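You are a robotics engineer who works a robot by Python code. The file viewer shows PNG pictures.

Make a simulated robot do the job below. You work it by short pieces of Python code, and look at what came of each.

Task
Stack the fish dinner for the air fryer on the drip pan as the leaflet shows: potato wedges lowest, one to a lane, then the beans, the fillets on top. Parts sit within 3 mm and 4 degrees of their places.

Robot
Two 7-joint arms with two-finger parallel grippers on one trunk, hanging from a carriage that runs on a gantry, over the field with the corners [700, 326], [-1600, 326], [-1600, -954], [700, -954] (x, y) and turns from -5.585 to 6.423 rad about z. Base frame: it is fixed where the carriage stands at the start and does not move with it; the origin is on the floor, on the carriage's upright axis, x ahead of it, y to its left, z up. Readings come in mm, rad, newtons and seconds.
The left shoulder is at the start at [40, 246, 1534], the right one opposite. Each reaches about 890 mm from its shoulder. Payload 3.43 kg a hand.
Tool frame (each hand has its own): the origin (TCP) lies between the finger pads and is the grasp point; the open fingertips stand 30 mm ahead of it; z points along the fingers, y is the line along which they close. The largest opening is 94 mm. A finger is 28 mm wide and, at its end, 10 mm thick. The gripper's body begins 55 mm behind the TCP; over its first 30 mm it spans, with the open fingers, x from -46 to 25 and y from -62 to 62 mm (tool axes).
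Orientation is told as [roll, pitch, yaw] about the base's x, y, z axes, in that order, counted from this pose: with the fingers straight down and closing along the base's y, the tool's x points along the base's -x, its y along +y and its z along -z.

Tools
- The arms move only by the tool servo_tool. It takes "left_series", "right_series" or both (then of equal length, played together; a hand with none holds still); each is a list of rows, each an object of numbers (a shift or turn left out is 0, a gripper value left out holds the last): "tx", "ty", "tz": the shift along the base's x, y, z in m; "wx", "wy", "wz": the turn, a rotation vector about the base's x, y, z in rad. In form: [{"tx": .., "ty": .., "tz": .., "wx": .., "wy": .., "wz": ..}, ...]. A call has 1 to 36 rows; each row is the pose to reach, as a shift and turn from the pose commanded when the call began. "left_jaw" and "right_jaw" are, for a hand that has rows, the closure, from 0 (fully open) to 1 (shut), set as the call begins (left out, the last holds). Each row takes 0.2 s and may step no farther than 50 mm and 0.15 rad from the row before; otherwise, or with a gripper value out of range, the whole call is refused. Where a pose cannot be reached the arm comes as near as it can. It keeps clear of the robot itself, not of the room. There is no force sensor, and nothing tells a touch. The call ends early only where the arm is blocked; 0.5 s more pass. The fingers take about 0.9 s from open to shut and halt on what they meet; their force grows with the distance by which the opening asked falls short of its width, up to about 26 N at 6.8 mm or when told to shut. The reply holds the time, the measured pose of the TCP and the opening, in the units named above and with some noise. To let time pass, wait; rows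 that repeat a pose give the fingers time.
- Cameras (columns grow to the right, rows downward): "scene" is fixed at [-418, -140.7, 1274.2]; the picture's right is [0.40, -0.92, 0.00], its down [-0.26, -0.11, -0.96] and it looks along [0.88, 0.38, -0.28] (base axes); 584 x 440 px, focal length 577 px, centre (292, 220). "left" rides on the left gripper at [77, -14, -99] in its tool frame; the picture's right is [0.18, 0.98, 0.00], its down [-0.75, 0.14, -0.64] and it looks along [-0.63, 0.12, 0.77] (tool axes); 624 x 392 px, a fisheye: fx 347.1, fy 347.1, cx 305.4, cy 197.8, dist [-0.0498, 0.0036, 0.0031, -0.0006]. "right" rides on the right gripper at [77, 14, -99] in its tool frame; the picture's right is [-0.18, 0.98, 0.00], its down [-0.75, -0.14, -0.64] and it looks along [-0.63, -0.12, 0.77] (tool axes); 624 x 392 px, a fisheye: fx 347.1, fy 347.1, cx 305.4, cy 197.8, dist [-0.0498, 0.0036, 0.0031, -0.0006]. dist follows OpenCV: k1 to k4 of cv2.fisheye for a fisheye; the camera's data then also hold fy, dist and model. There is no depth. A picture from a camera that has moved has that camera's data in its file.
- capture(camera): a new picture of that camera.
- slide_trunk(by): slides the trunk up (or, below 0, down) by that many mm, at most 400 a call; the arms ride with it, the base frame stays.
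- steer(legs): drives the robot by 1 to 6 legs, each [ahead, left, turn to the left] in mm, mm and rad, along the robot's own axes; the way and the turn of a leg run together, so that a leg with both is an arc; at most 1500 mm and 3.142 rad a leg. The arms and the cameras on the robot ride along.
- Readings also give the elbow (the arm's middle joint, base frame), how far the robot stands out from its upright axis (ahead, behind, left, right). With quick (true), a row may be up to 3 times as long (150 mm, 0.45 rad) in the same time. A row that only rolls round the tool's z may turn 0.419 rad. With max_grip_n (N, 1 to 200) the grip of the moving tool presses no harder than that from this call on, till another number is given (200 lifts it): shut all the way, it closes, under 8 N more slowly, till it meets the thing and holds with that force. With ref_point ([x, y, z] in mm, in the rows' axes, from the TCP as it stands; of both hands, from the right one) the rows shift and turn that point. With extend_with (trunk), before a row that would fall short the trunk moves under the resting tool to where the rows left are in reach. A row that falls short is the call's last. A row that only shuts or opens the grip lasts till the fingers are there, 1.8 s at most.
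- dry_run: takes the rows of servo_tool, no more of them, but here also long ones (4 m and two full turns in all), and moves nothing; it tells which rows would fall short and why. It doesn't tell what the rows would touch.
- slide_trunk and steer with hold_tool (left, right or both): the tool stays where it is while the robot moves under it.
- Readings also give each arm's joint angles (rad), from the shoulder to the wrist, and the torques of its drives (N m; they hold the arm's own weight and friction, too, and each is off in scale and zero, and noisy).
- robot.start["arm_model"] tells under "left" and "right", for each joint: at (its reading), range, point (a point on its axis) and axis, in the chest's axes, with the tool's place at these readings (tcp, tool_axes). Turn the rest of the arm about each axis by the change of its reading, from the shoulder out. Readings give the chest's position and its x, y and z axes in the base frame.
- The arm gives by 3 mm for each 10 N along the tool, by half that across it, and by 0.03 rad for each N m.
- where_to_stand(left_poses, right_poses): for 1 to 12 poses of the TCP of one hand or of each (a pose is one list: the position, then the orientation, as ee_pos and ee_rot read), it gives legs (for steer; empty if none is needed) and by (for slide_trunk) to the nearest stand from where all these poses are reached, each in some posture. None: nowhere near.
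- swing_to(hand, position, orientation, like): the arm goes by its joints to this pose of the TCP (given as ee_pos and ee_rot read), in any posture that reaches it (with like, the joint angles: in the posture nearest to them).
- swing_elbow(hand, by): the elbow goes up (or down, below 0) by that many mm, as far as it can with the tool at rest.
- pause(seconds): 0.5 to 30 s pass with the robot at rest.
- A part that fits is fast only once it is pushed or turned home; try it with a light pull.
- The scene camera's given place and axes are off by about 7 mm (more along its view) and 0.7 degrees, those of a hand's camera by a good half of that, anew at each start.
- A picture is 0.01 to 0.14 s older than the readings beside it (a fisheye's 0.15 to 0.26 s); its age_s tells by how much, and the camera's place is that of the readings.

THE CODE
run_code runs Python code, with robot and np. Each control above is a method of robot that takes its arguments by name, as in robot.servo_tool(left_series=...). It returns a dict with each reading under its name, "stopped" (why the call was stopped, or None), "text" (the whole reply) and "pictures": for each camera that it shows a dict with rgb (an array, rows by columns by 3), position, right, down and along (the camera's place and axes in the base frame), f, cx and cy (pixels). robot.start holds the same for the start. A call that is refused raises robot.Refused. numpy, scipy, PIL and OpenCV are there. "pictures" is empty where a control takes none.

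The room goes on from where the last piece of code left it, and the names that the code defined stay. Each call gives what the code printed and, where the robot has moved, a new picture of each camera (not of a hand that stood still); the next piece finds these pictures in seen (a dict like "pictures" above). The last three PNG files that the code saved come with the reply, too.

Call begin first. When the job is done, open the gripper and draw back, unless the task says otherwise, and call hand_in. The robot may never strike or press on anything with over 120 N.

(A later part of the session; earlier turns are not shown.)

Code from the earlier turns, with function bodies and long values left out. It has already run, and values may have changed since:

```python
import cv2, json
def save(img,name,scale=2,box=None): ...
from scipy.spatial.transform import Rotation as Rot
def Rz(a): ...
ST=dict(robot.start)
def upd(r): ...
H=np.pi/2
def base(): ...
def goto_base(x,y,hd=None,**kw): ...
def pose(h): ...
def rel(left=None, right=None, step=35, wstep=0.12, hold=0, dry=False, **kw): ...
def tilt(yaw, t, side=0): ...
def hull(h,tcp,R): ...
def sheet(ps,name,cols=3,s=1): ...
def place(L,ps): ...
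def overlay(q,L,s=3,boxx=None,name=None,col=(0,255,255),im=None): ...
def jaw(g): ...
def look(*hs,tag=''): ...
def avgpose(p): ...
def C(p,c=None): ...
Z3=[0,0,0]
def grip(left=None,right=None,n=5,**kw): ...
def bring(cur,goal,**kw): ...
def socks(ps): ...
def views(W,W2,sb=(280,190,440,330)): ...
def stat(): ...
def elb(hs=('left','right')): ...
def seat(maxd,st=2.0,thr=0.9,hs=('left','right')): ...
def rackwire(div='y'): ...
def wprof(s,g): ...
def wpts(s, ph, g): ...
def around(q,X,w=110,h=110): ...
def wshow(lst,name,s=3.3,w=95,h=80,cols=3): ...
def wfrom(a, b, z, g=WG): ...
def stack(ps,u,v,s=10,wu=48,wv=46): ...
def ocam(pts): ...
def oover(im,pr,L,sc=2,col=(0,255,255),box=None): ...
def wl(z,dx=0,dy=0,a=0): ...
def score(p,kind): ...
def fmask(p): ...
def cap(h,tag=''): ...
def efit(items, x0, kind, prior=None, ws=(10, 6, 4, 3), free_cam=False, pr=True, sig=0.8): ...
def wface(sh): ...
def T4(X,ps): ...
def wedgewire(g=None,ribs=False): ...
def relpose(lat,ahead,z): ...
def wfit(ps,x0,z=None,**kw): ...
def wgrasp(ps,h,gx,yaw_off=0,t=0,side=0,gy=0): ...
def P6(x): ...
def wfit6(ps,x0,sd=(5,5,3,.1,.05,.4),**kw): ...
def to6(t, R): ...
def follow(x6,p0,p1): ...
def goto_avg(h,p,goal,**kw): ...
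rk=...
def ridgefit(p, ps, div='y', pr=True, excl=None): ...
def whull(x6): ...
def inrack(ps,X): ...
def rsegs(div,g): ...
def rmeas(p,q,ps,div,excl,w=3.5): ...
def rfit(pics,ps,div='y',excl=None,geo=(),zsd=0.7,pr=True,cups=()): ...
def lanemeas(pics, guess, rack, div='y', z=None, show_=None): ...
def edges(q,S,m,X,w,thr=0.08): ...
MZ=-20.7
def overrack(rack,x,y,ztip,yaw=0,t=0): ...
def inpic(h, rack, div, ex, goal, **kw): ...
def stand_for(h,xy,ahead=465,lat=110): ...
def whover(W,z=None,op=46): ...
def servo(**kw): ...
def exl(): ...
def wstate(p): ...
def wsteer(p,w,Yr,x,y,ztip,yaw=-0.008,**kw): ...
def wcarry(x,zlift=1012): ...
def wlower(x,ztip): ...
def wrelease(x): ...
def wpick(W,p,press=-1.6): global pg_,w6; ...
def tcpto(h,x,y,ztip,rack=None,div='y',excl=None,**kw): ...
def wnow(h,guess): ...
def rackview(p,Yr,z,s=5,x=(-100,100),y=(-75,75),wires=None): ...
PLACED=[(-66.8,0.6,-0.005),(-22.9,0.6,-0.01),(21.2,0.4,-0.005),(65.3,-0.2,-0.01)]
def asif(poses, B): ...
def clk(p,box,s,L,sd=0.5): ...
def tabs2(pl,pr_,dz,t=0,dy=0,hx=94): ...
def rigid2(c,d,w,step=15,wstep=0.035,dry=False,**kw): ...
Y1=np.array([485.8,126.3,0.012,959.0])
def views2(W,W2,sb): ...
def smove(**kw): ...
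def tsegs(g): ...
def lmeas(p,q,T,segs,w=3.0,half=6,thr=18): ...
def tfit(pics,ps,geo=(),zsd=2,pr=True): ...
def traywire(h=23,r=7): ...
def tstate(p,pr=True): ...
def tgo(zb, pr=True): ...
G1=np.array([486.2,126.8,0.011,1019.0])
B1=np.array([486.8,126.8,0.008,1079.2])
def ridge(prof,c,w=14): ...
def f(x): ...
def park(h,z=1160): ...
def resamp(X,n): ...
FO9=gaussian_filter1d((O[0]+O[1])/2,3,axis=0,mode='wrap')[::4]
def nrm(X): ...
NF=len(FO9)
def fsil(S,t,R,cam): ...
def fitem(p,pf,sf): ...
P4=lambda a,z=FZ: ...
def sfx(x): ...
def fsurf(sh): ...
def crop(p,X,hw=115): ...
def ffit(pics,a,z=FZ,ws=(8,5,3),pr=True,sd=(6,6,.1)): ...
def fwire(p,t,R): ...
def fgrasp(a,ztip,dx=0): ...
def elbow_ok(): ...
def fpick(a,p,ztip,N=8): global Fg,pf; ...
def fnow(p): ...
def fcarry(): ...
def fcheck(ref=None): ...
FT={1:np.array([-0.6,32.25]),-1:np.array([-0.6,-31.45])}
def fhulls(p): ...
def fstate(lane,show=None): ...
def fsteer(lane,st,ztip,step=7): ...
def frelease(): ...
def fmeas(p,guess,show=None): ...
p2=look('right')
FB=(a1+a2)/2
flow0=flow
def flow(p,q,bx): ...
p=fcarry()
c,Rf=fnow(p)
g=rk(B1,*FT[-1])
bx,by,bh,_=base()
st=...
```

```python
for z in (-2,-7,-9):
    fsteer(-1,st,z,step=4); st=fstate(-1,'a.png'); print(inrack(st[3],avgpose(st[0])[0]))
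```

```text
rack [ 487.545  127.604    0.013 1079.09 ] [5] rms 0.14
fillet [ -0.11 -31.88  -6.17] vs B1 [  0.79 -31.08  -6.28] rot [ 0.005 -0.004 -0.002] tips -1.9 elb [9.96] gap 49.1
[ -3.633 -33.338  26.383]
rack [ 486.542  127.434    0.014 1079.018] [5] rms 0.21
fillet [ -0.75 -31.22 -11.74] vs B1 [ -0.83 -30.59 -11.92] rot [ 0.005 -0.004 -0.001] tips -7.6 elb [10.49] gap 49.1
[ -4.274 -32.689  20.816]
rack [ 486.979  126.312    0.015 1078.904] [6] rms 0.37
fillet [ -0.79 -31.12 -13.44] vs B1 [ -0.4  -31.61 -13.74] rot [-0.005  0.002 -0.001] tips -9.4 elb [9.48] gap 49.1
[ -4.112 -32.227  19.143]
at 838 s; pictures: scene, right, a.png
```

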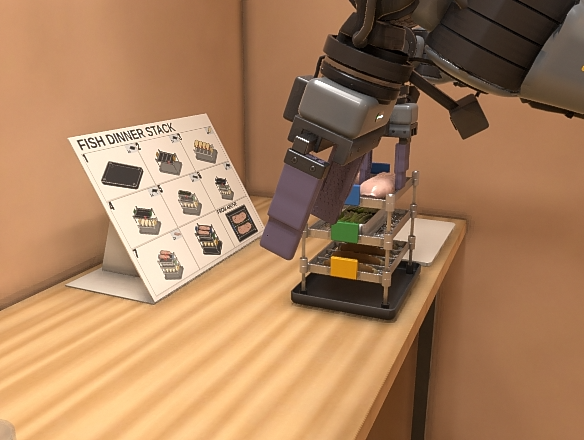

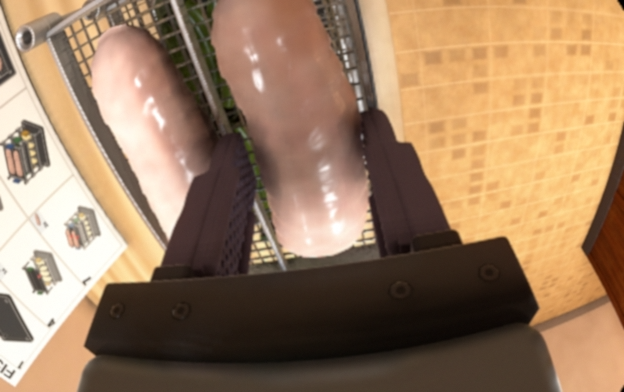

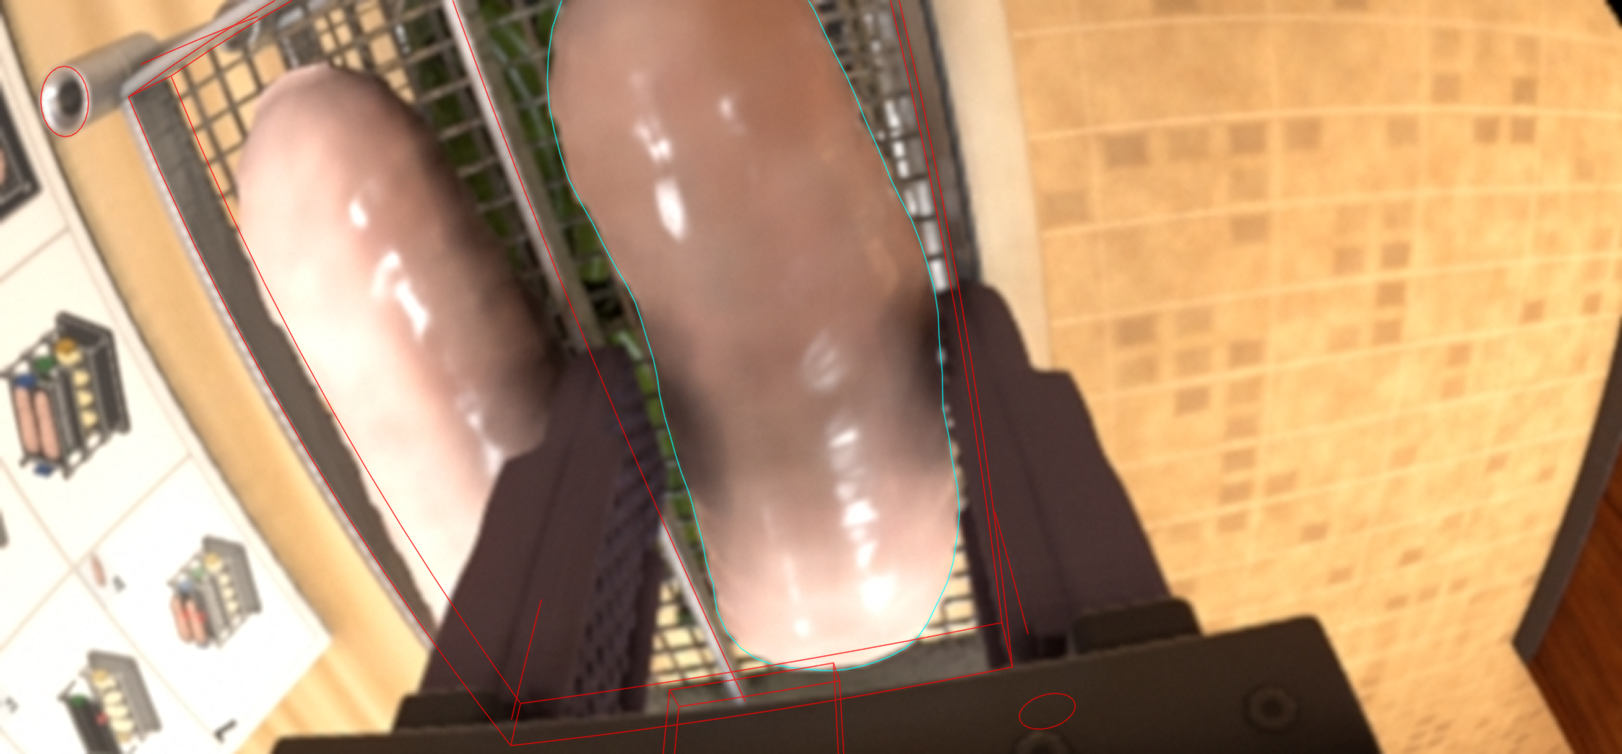

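```python
grip(right=jaw(53),n=6); print(ST['right_finger_gap']); rel(right=([0,0,38],Z3),step=6)
FPL=[(-1.2,32.4,-0.005),(-0.7,-31.3,0)]; ims=[]; FM=[]
for pos,R_ in [(rk(B1,25,-25,64),tilt(np.pi,-0.1)),(rk(B1,32,0,76),tilt(np.pi,-0.15))]:
    smove(right=(pos,R_),right_jaw=0,step=15); p=look('right'); m,im,Br=fmeas(p,FPL); ims.append(im); FM.append((p,Br))
sheet(ims,'a.png',2)
```

```text
53.3
rack [ 486.563  126.885    0.011 1080.005] [14] rms 0.3
[[-1.271, 33.401, -0.009], [-1.79, -31.818, -0.006]]
rack [ 487.284  127.029    0.01  1080.055] [12] rms 0.28
[[-1.06, 32.773, -0.006], [-1.211, -32.565, -0.002]]
at 844 s; pictures: scene, right, a.png
```

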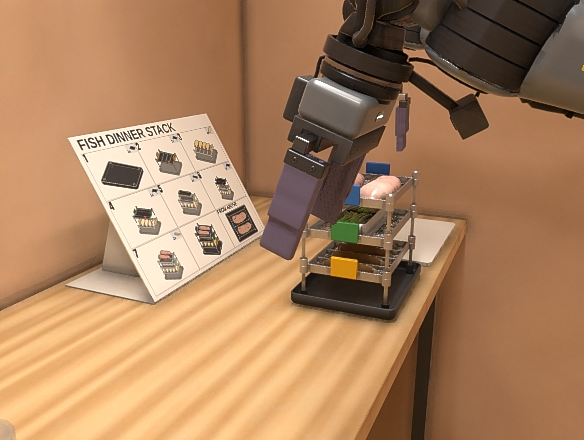

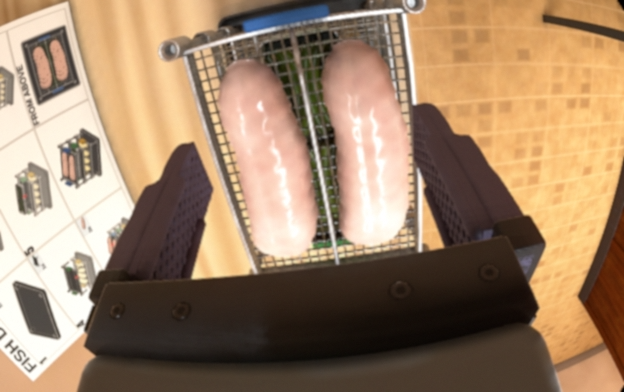

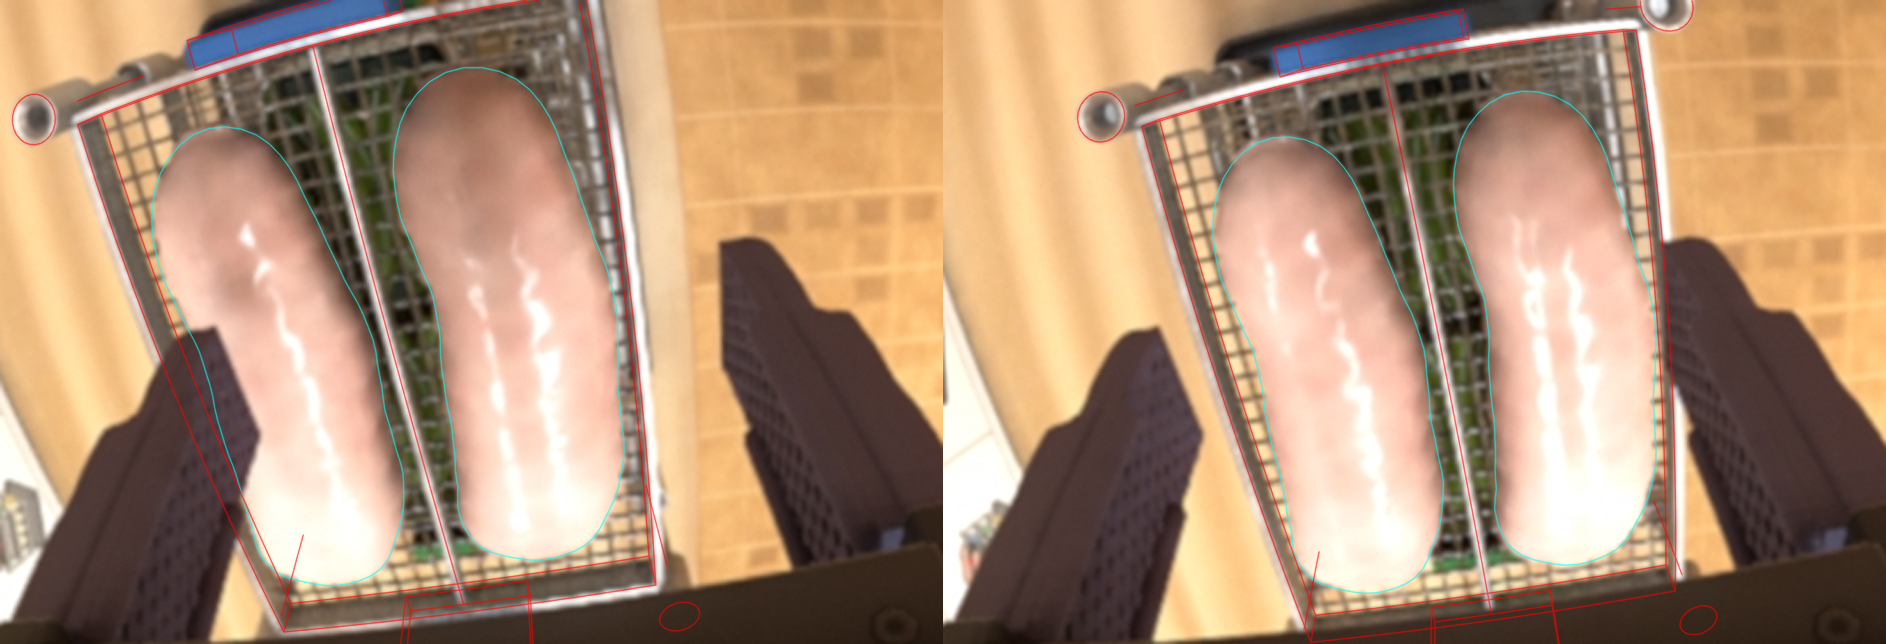

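```python
smove(right=(relpose(-160,590,1150),tilt(np.pi,0)))
bx,by,bh,_=base(); goto_base(580,-500,H); elbow_ok()
smove(right=(relpose(-190,540,1060),tilt(np.pi,0)),step=20); elbow_ok()
smove(right=(relpose(-200,530,1060),tilt(H,0))); elbow_ok()
print(pose('right')[0],pose('left')[0],ST['right_elbow'],ST['stands out'])
CH=[]
smove(left=([400,70,1165],tilt(H,0.15)))
smove(left=([495,98,1160],tilt(H,0.0))); CH.append(look('left'))
m,im,Br=fmeas(CH[0],FPL); print(ST['left_joint angles'])
tw=[np.c_[np.vstack([FO9,FO9[:1]])+[0,s*31.85],np.zeros(NF+1)] for s in(1,-1)]
sheet([im,rackview(CH[0],Br,MZ+2,4.6,wires=tw)],'a.png',2)
```

```text
[ 779.4   29.1 1058.1] [ 260.8   28.9 1157.2] [814.0, -329.6, 1221.2] [578.0, 94.0, 382.0, 306.0]
rack [ 485.354  126.598    0.011 1078.664] [11] rms 0.24
[[-0.741, 33.534, -0.013], [-1.27, -30.778, 0.001]]
[0.611, -0.19, -0.14, 1.213, -0.26, -1.855, 0.469]
at 855 s; pictures: scene, right, left, a.png
```

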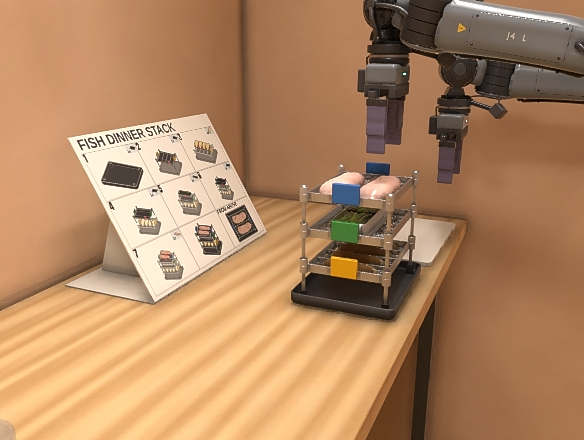

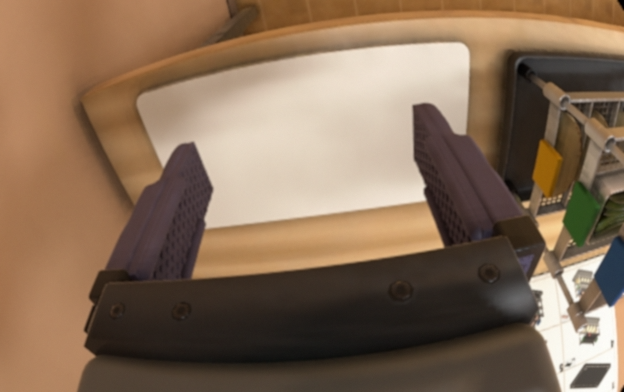

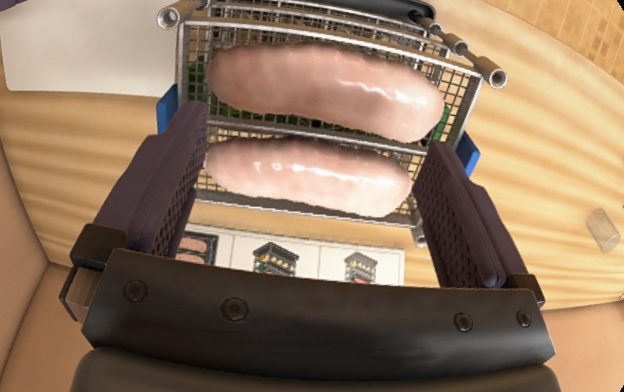

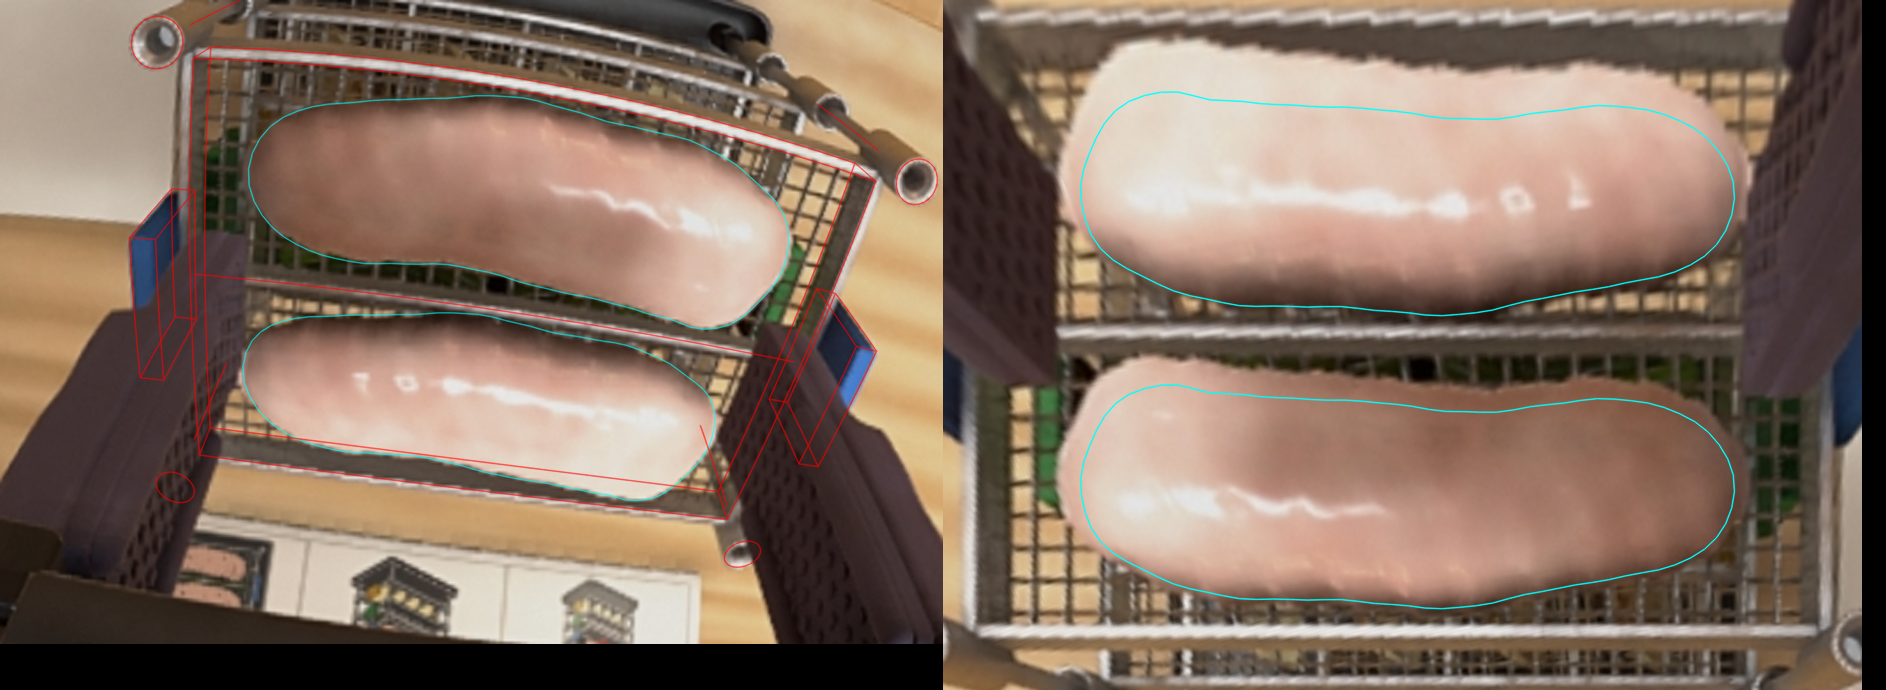

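```python
smove(left=([495,-30,1160],tilt(H,0.3)))
goto_base(580,-560,H)
print(pose('left')[0])
for pos,R_ in [([492,-45,1075],tilt(H,0.4)),([492,-45,1015],tilt(H,0.45))]:
    hl=hull('left',np.array(pos,float),R_); assert hl[:,1].max()<5, hl[:,1].max()
    smove(left=(pos,R_),step=15); CH.append(look('left'))
ims=[]
for p in CH[1:]:
    Yr,_=rfit([p],Y1,'y',zsd=1,pr=True)
    W=[w for g in PLACED for w in place(wedgewire(),[*rk(Yr,g[0],g[1])[:2],Yr[2]+g[2],Yr[3]+MZ])]+place(traywire()[:1],[*rk(G1,-0.7,0.7)[:2],G1[2],G1[3]+4.5])
    im=overlay(C(p),W,3,(150,20,480,290)); ims.append(overlay(C(p),socks(Yr)+socks(G1)+socks(B1),3,(150,20,480,290),col=(255,0,0),im=im))
sheet(ims,'a.png',2)
```

```text
[ 495.6  -87.2 1161.2]
rack [485.347 125.602   0.013 958.902] [19] rms 0.26
rack [485.854 124.427   0.01  958.431] [22] rms 0.37
at 862 s; pictures: scene, right, left, a.png
```

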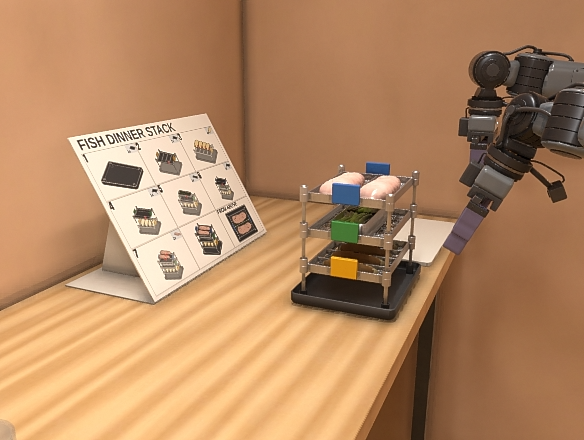

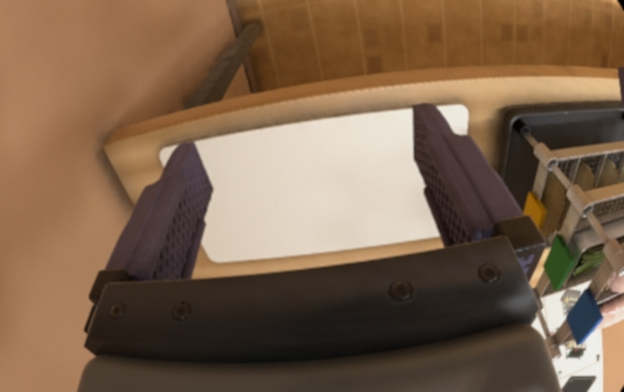

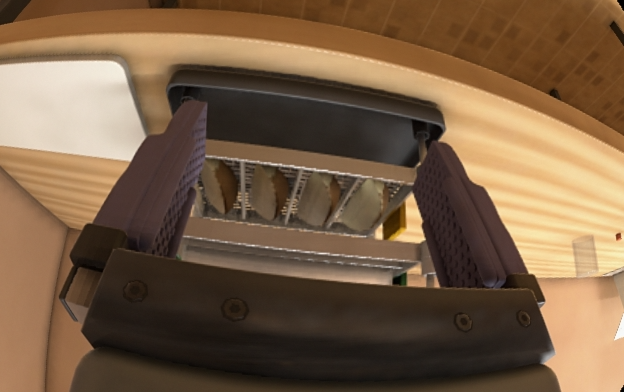

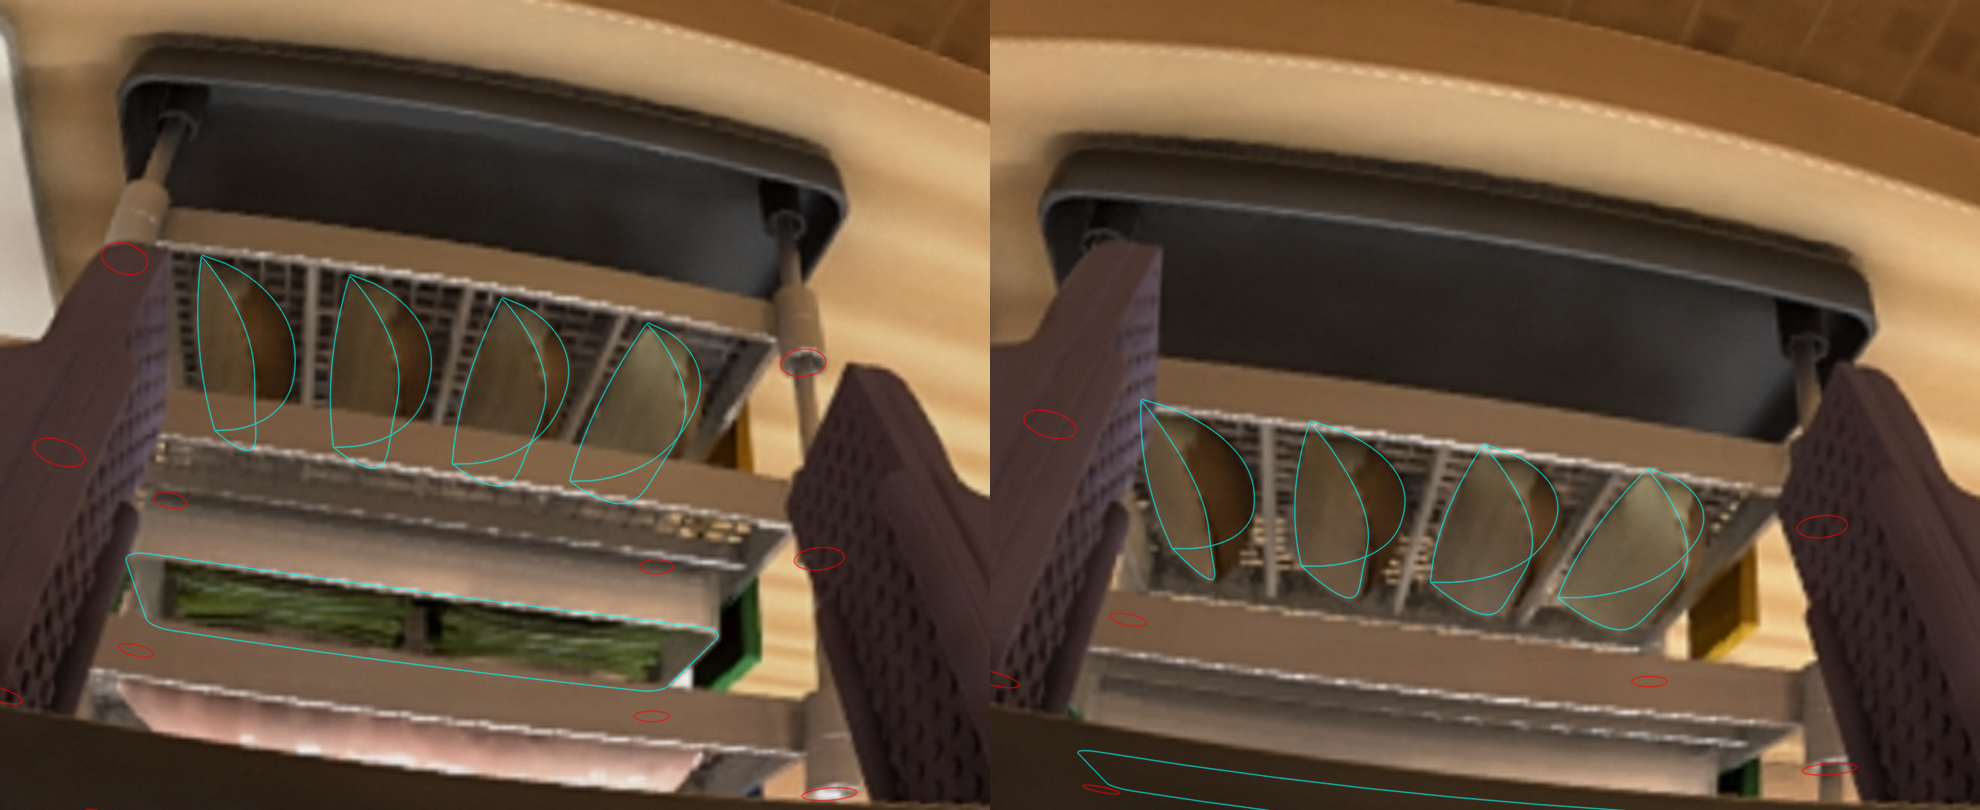

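```python
s0=look('scene')
smove(left=([450,-50,1090],tilt(H,0.2)),left_jaw=0)
goto_base(520,-700,H)
upd(robot.pause(seconds=5)); s1=look('scene')
print(ST['left_finger_gap'],ST['right_finger_gap'],pose('left')[0],pose('right')[0])
print([flow(s0,s1,b) for b in [(298,165,422,205),(298,205,422,245),(290,245,422,322),(66,110,270,305)]])
save(s1,'a.png',6,(275,150,455,330))
```

```text
93.8 93.8 [ 390.3 -189.8 1089.8] [ 719.6 -172.3 1058.9]
[(array([0.01, 0.02], dtype=float32), 0.999), (array([-0.02,  0.01], dtype=float32), 0.999), (array([-0.  ,  0.02], dtype=float32), 1.0), (array([ 0., -0.], dtype=float32), 1.0)]
at 871 s; pictures: scene, right, left, a.png
```

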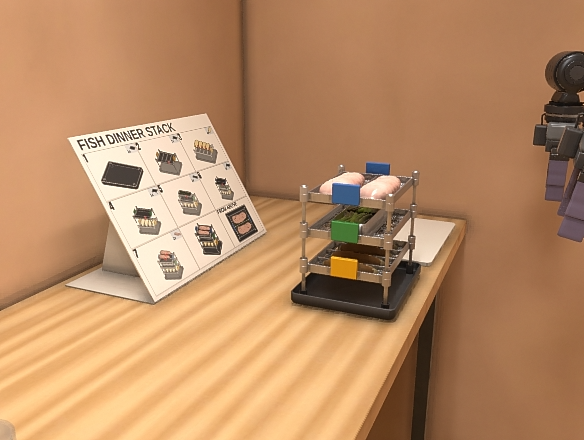

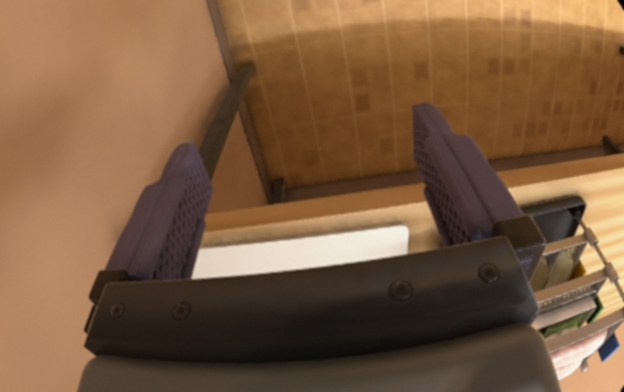

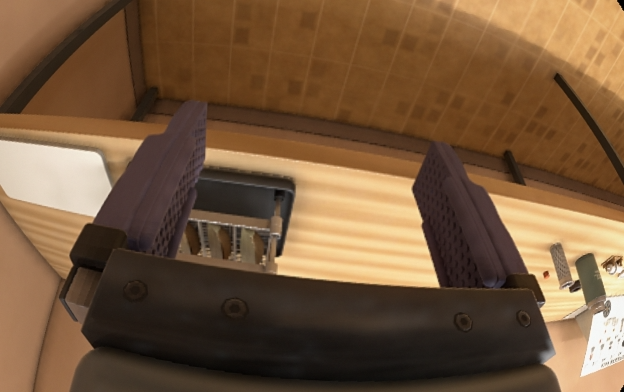

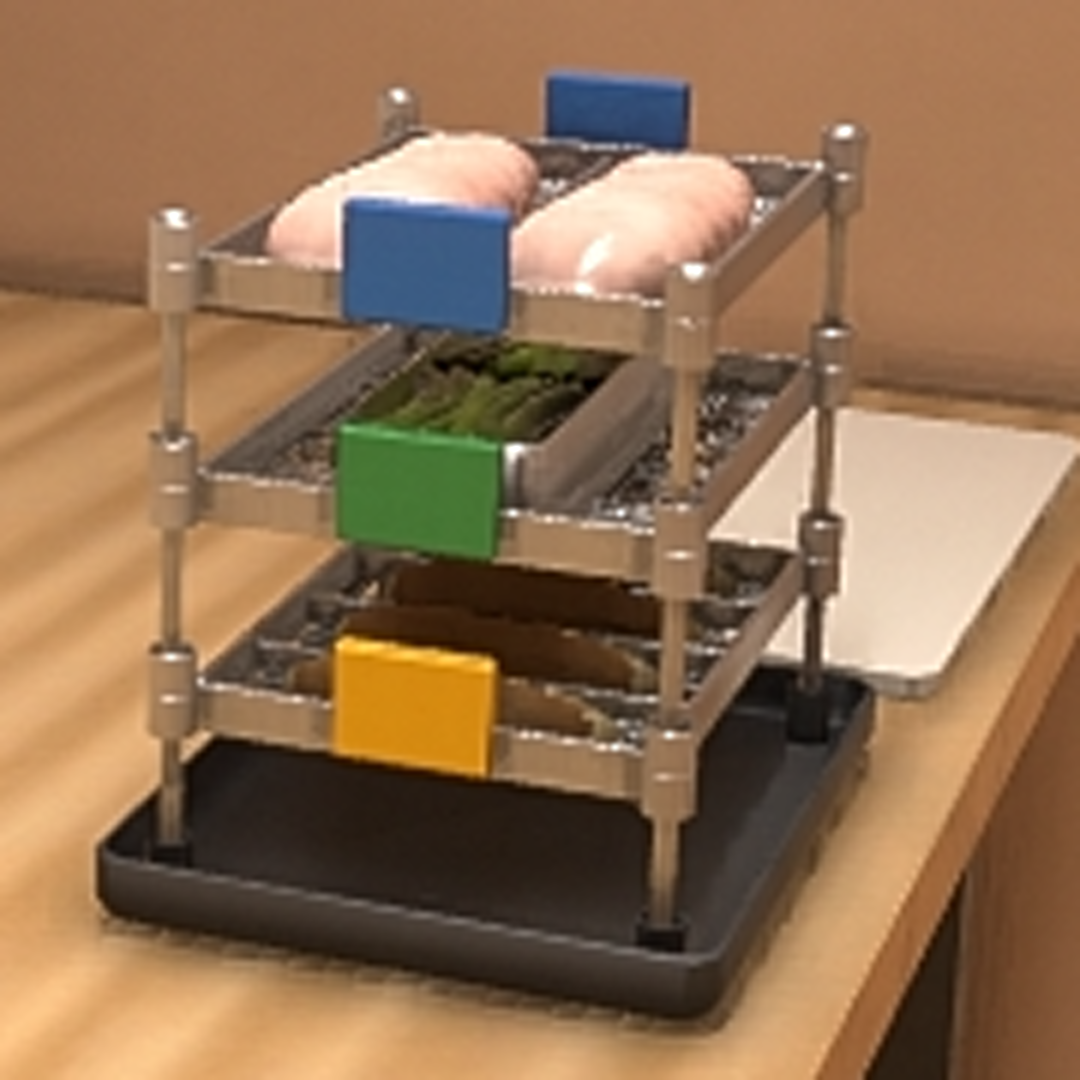

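Request:
hand_in()

```text
Handed in.
```

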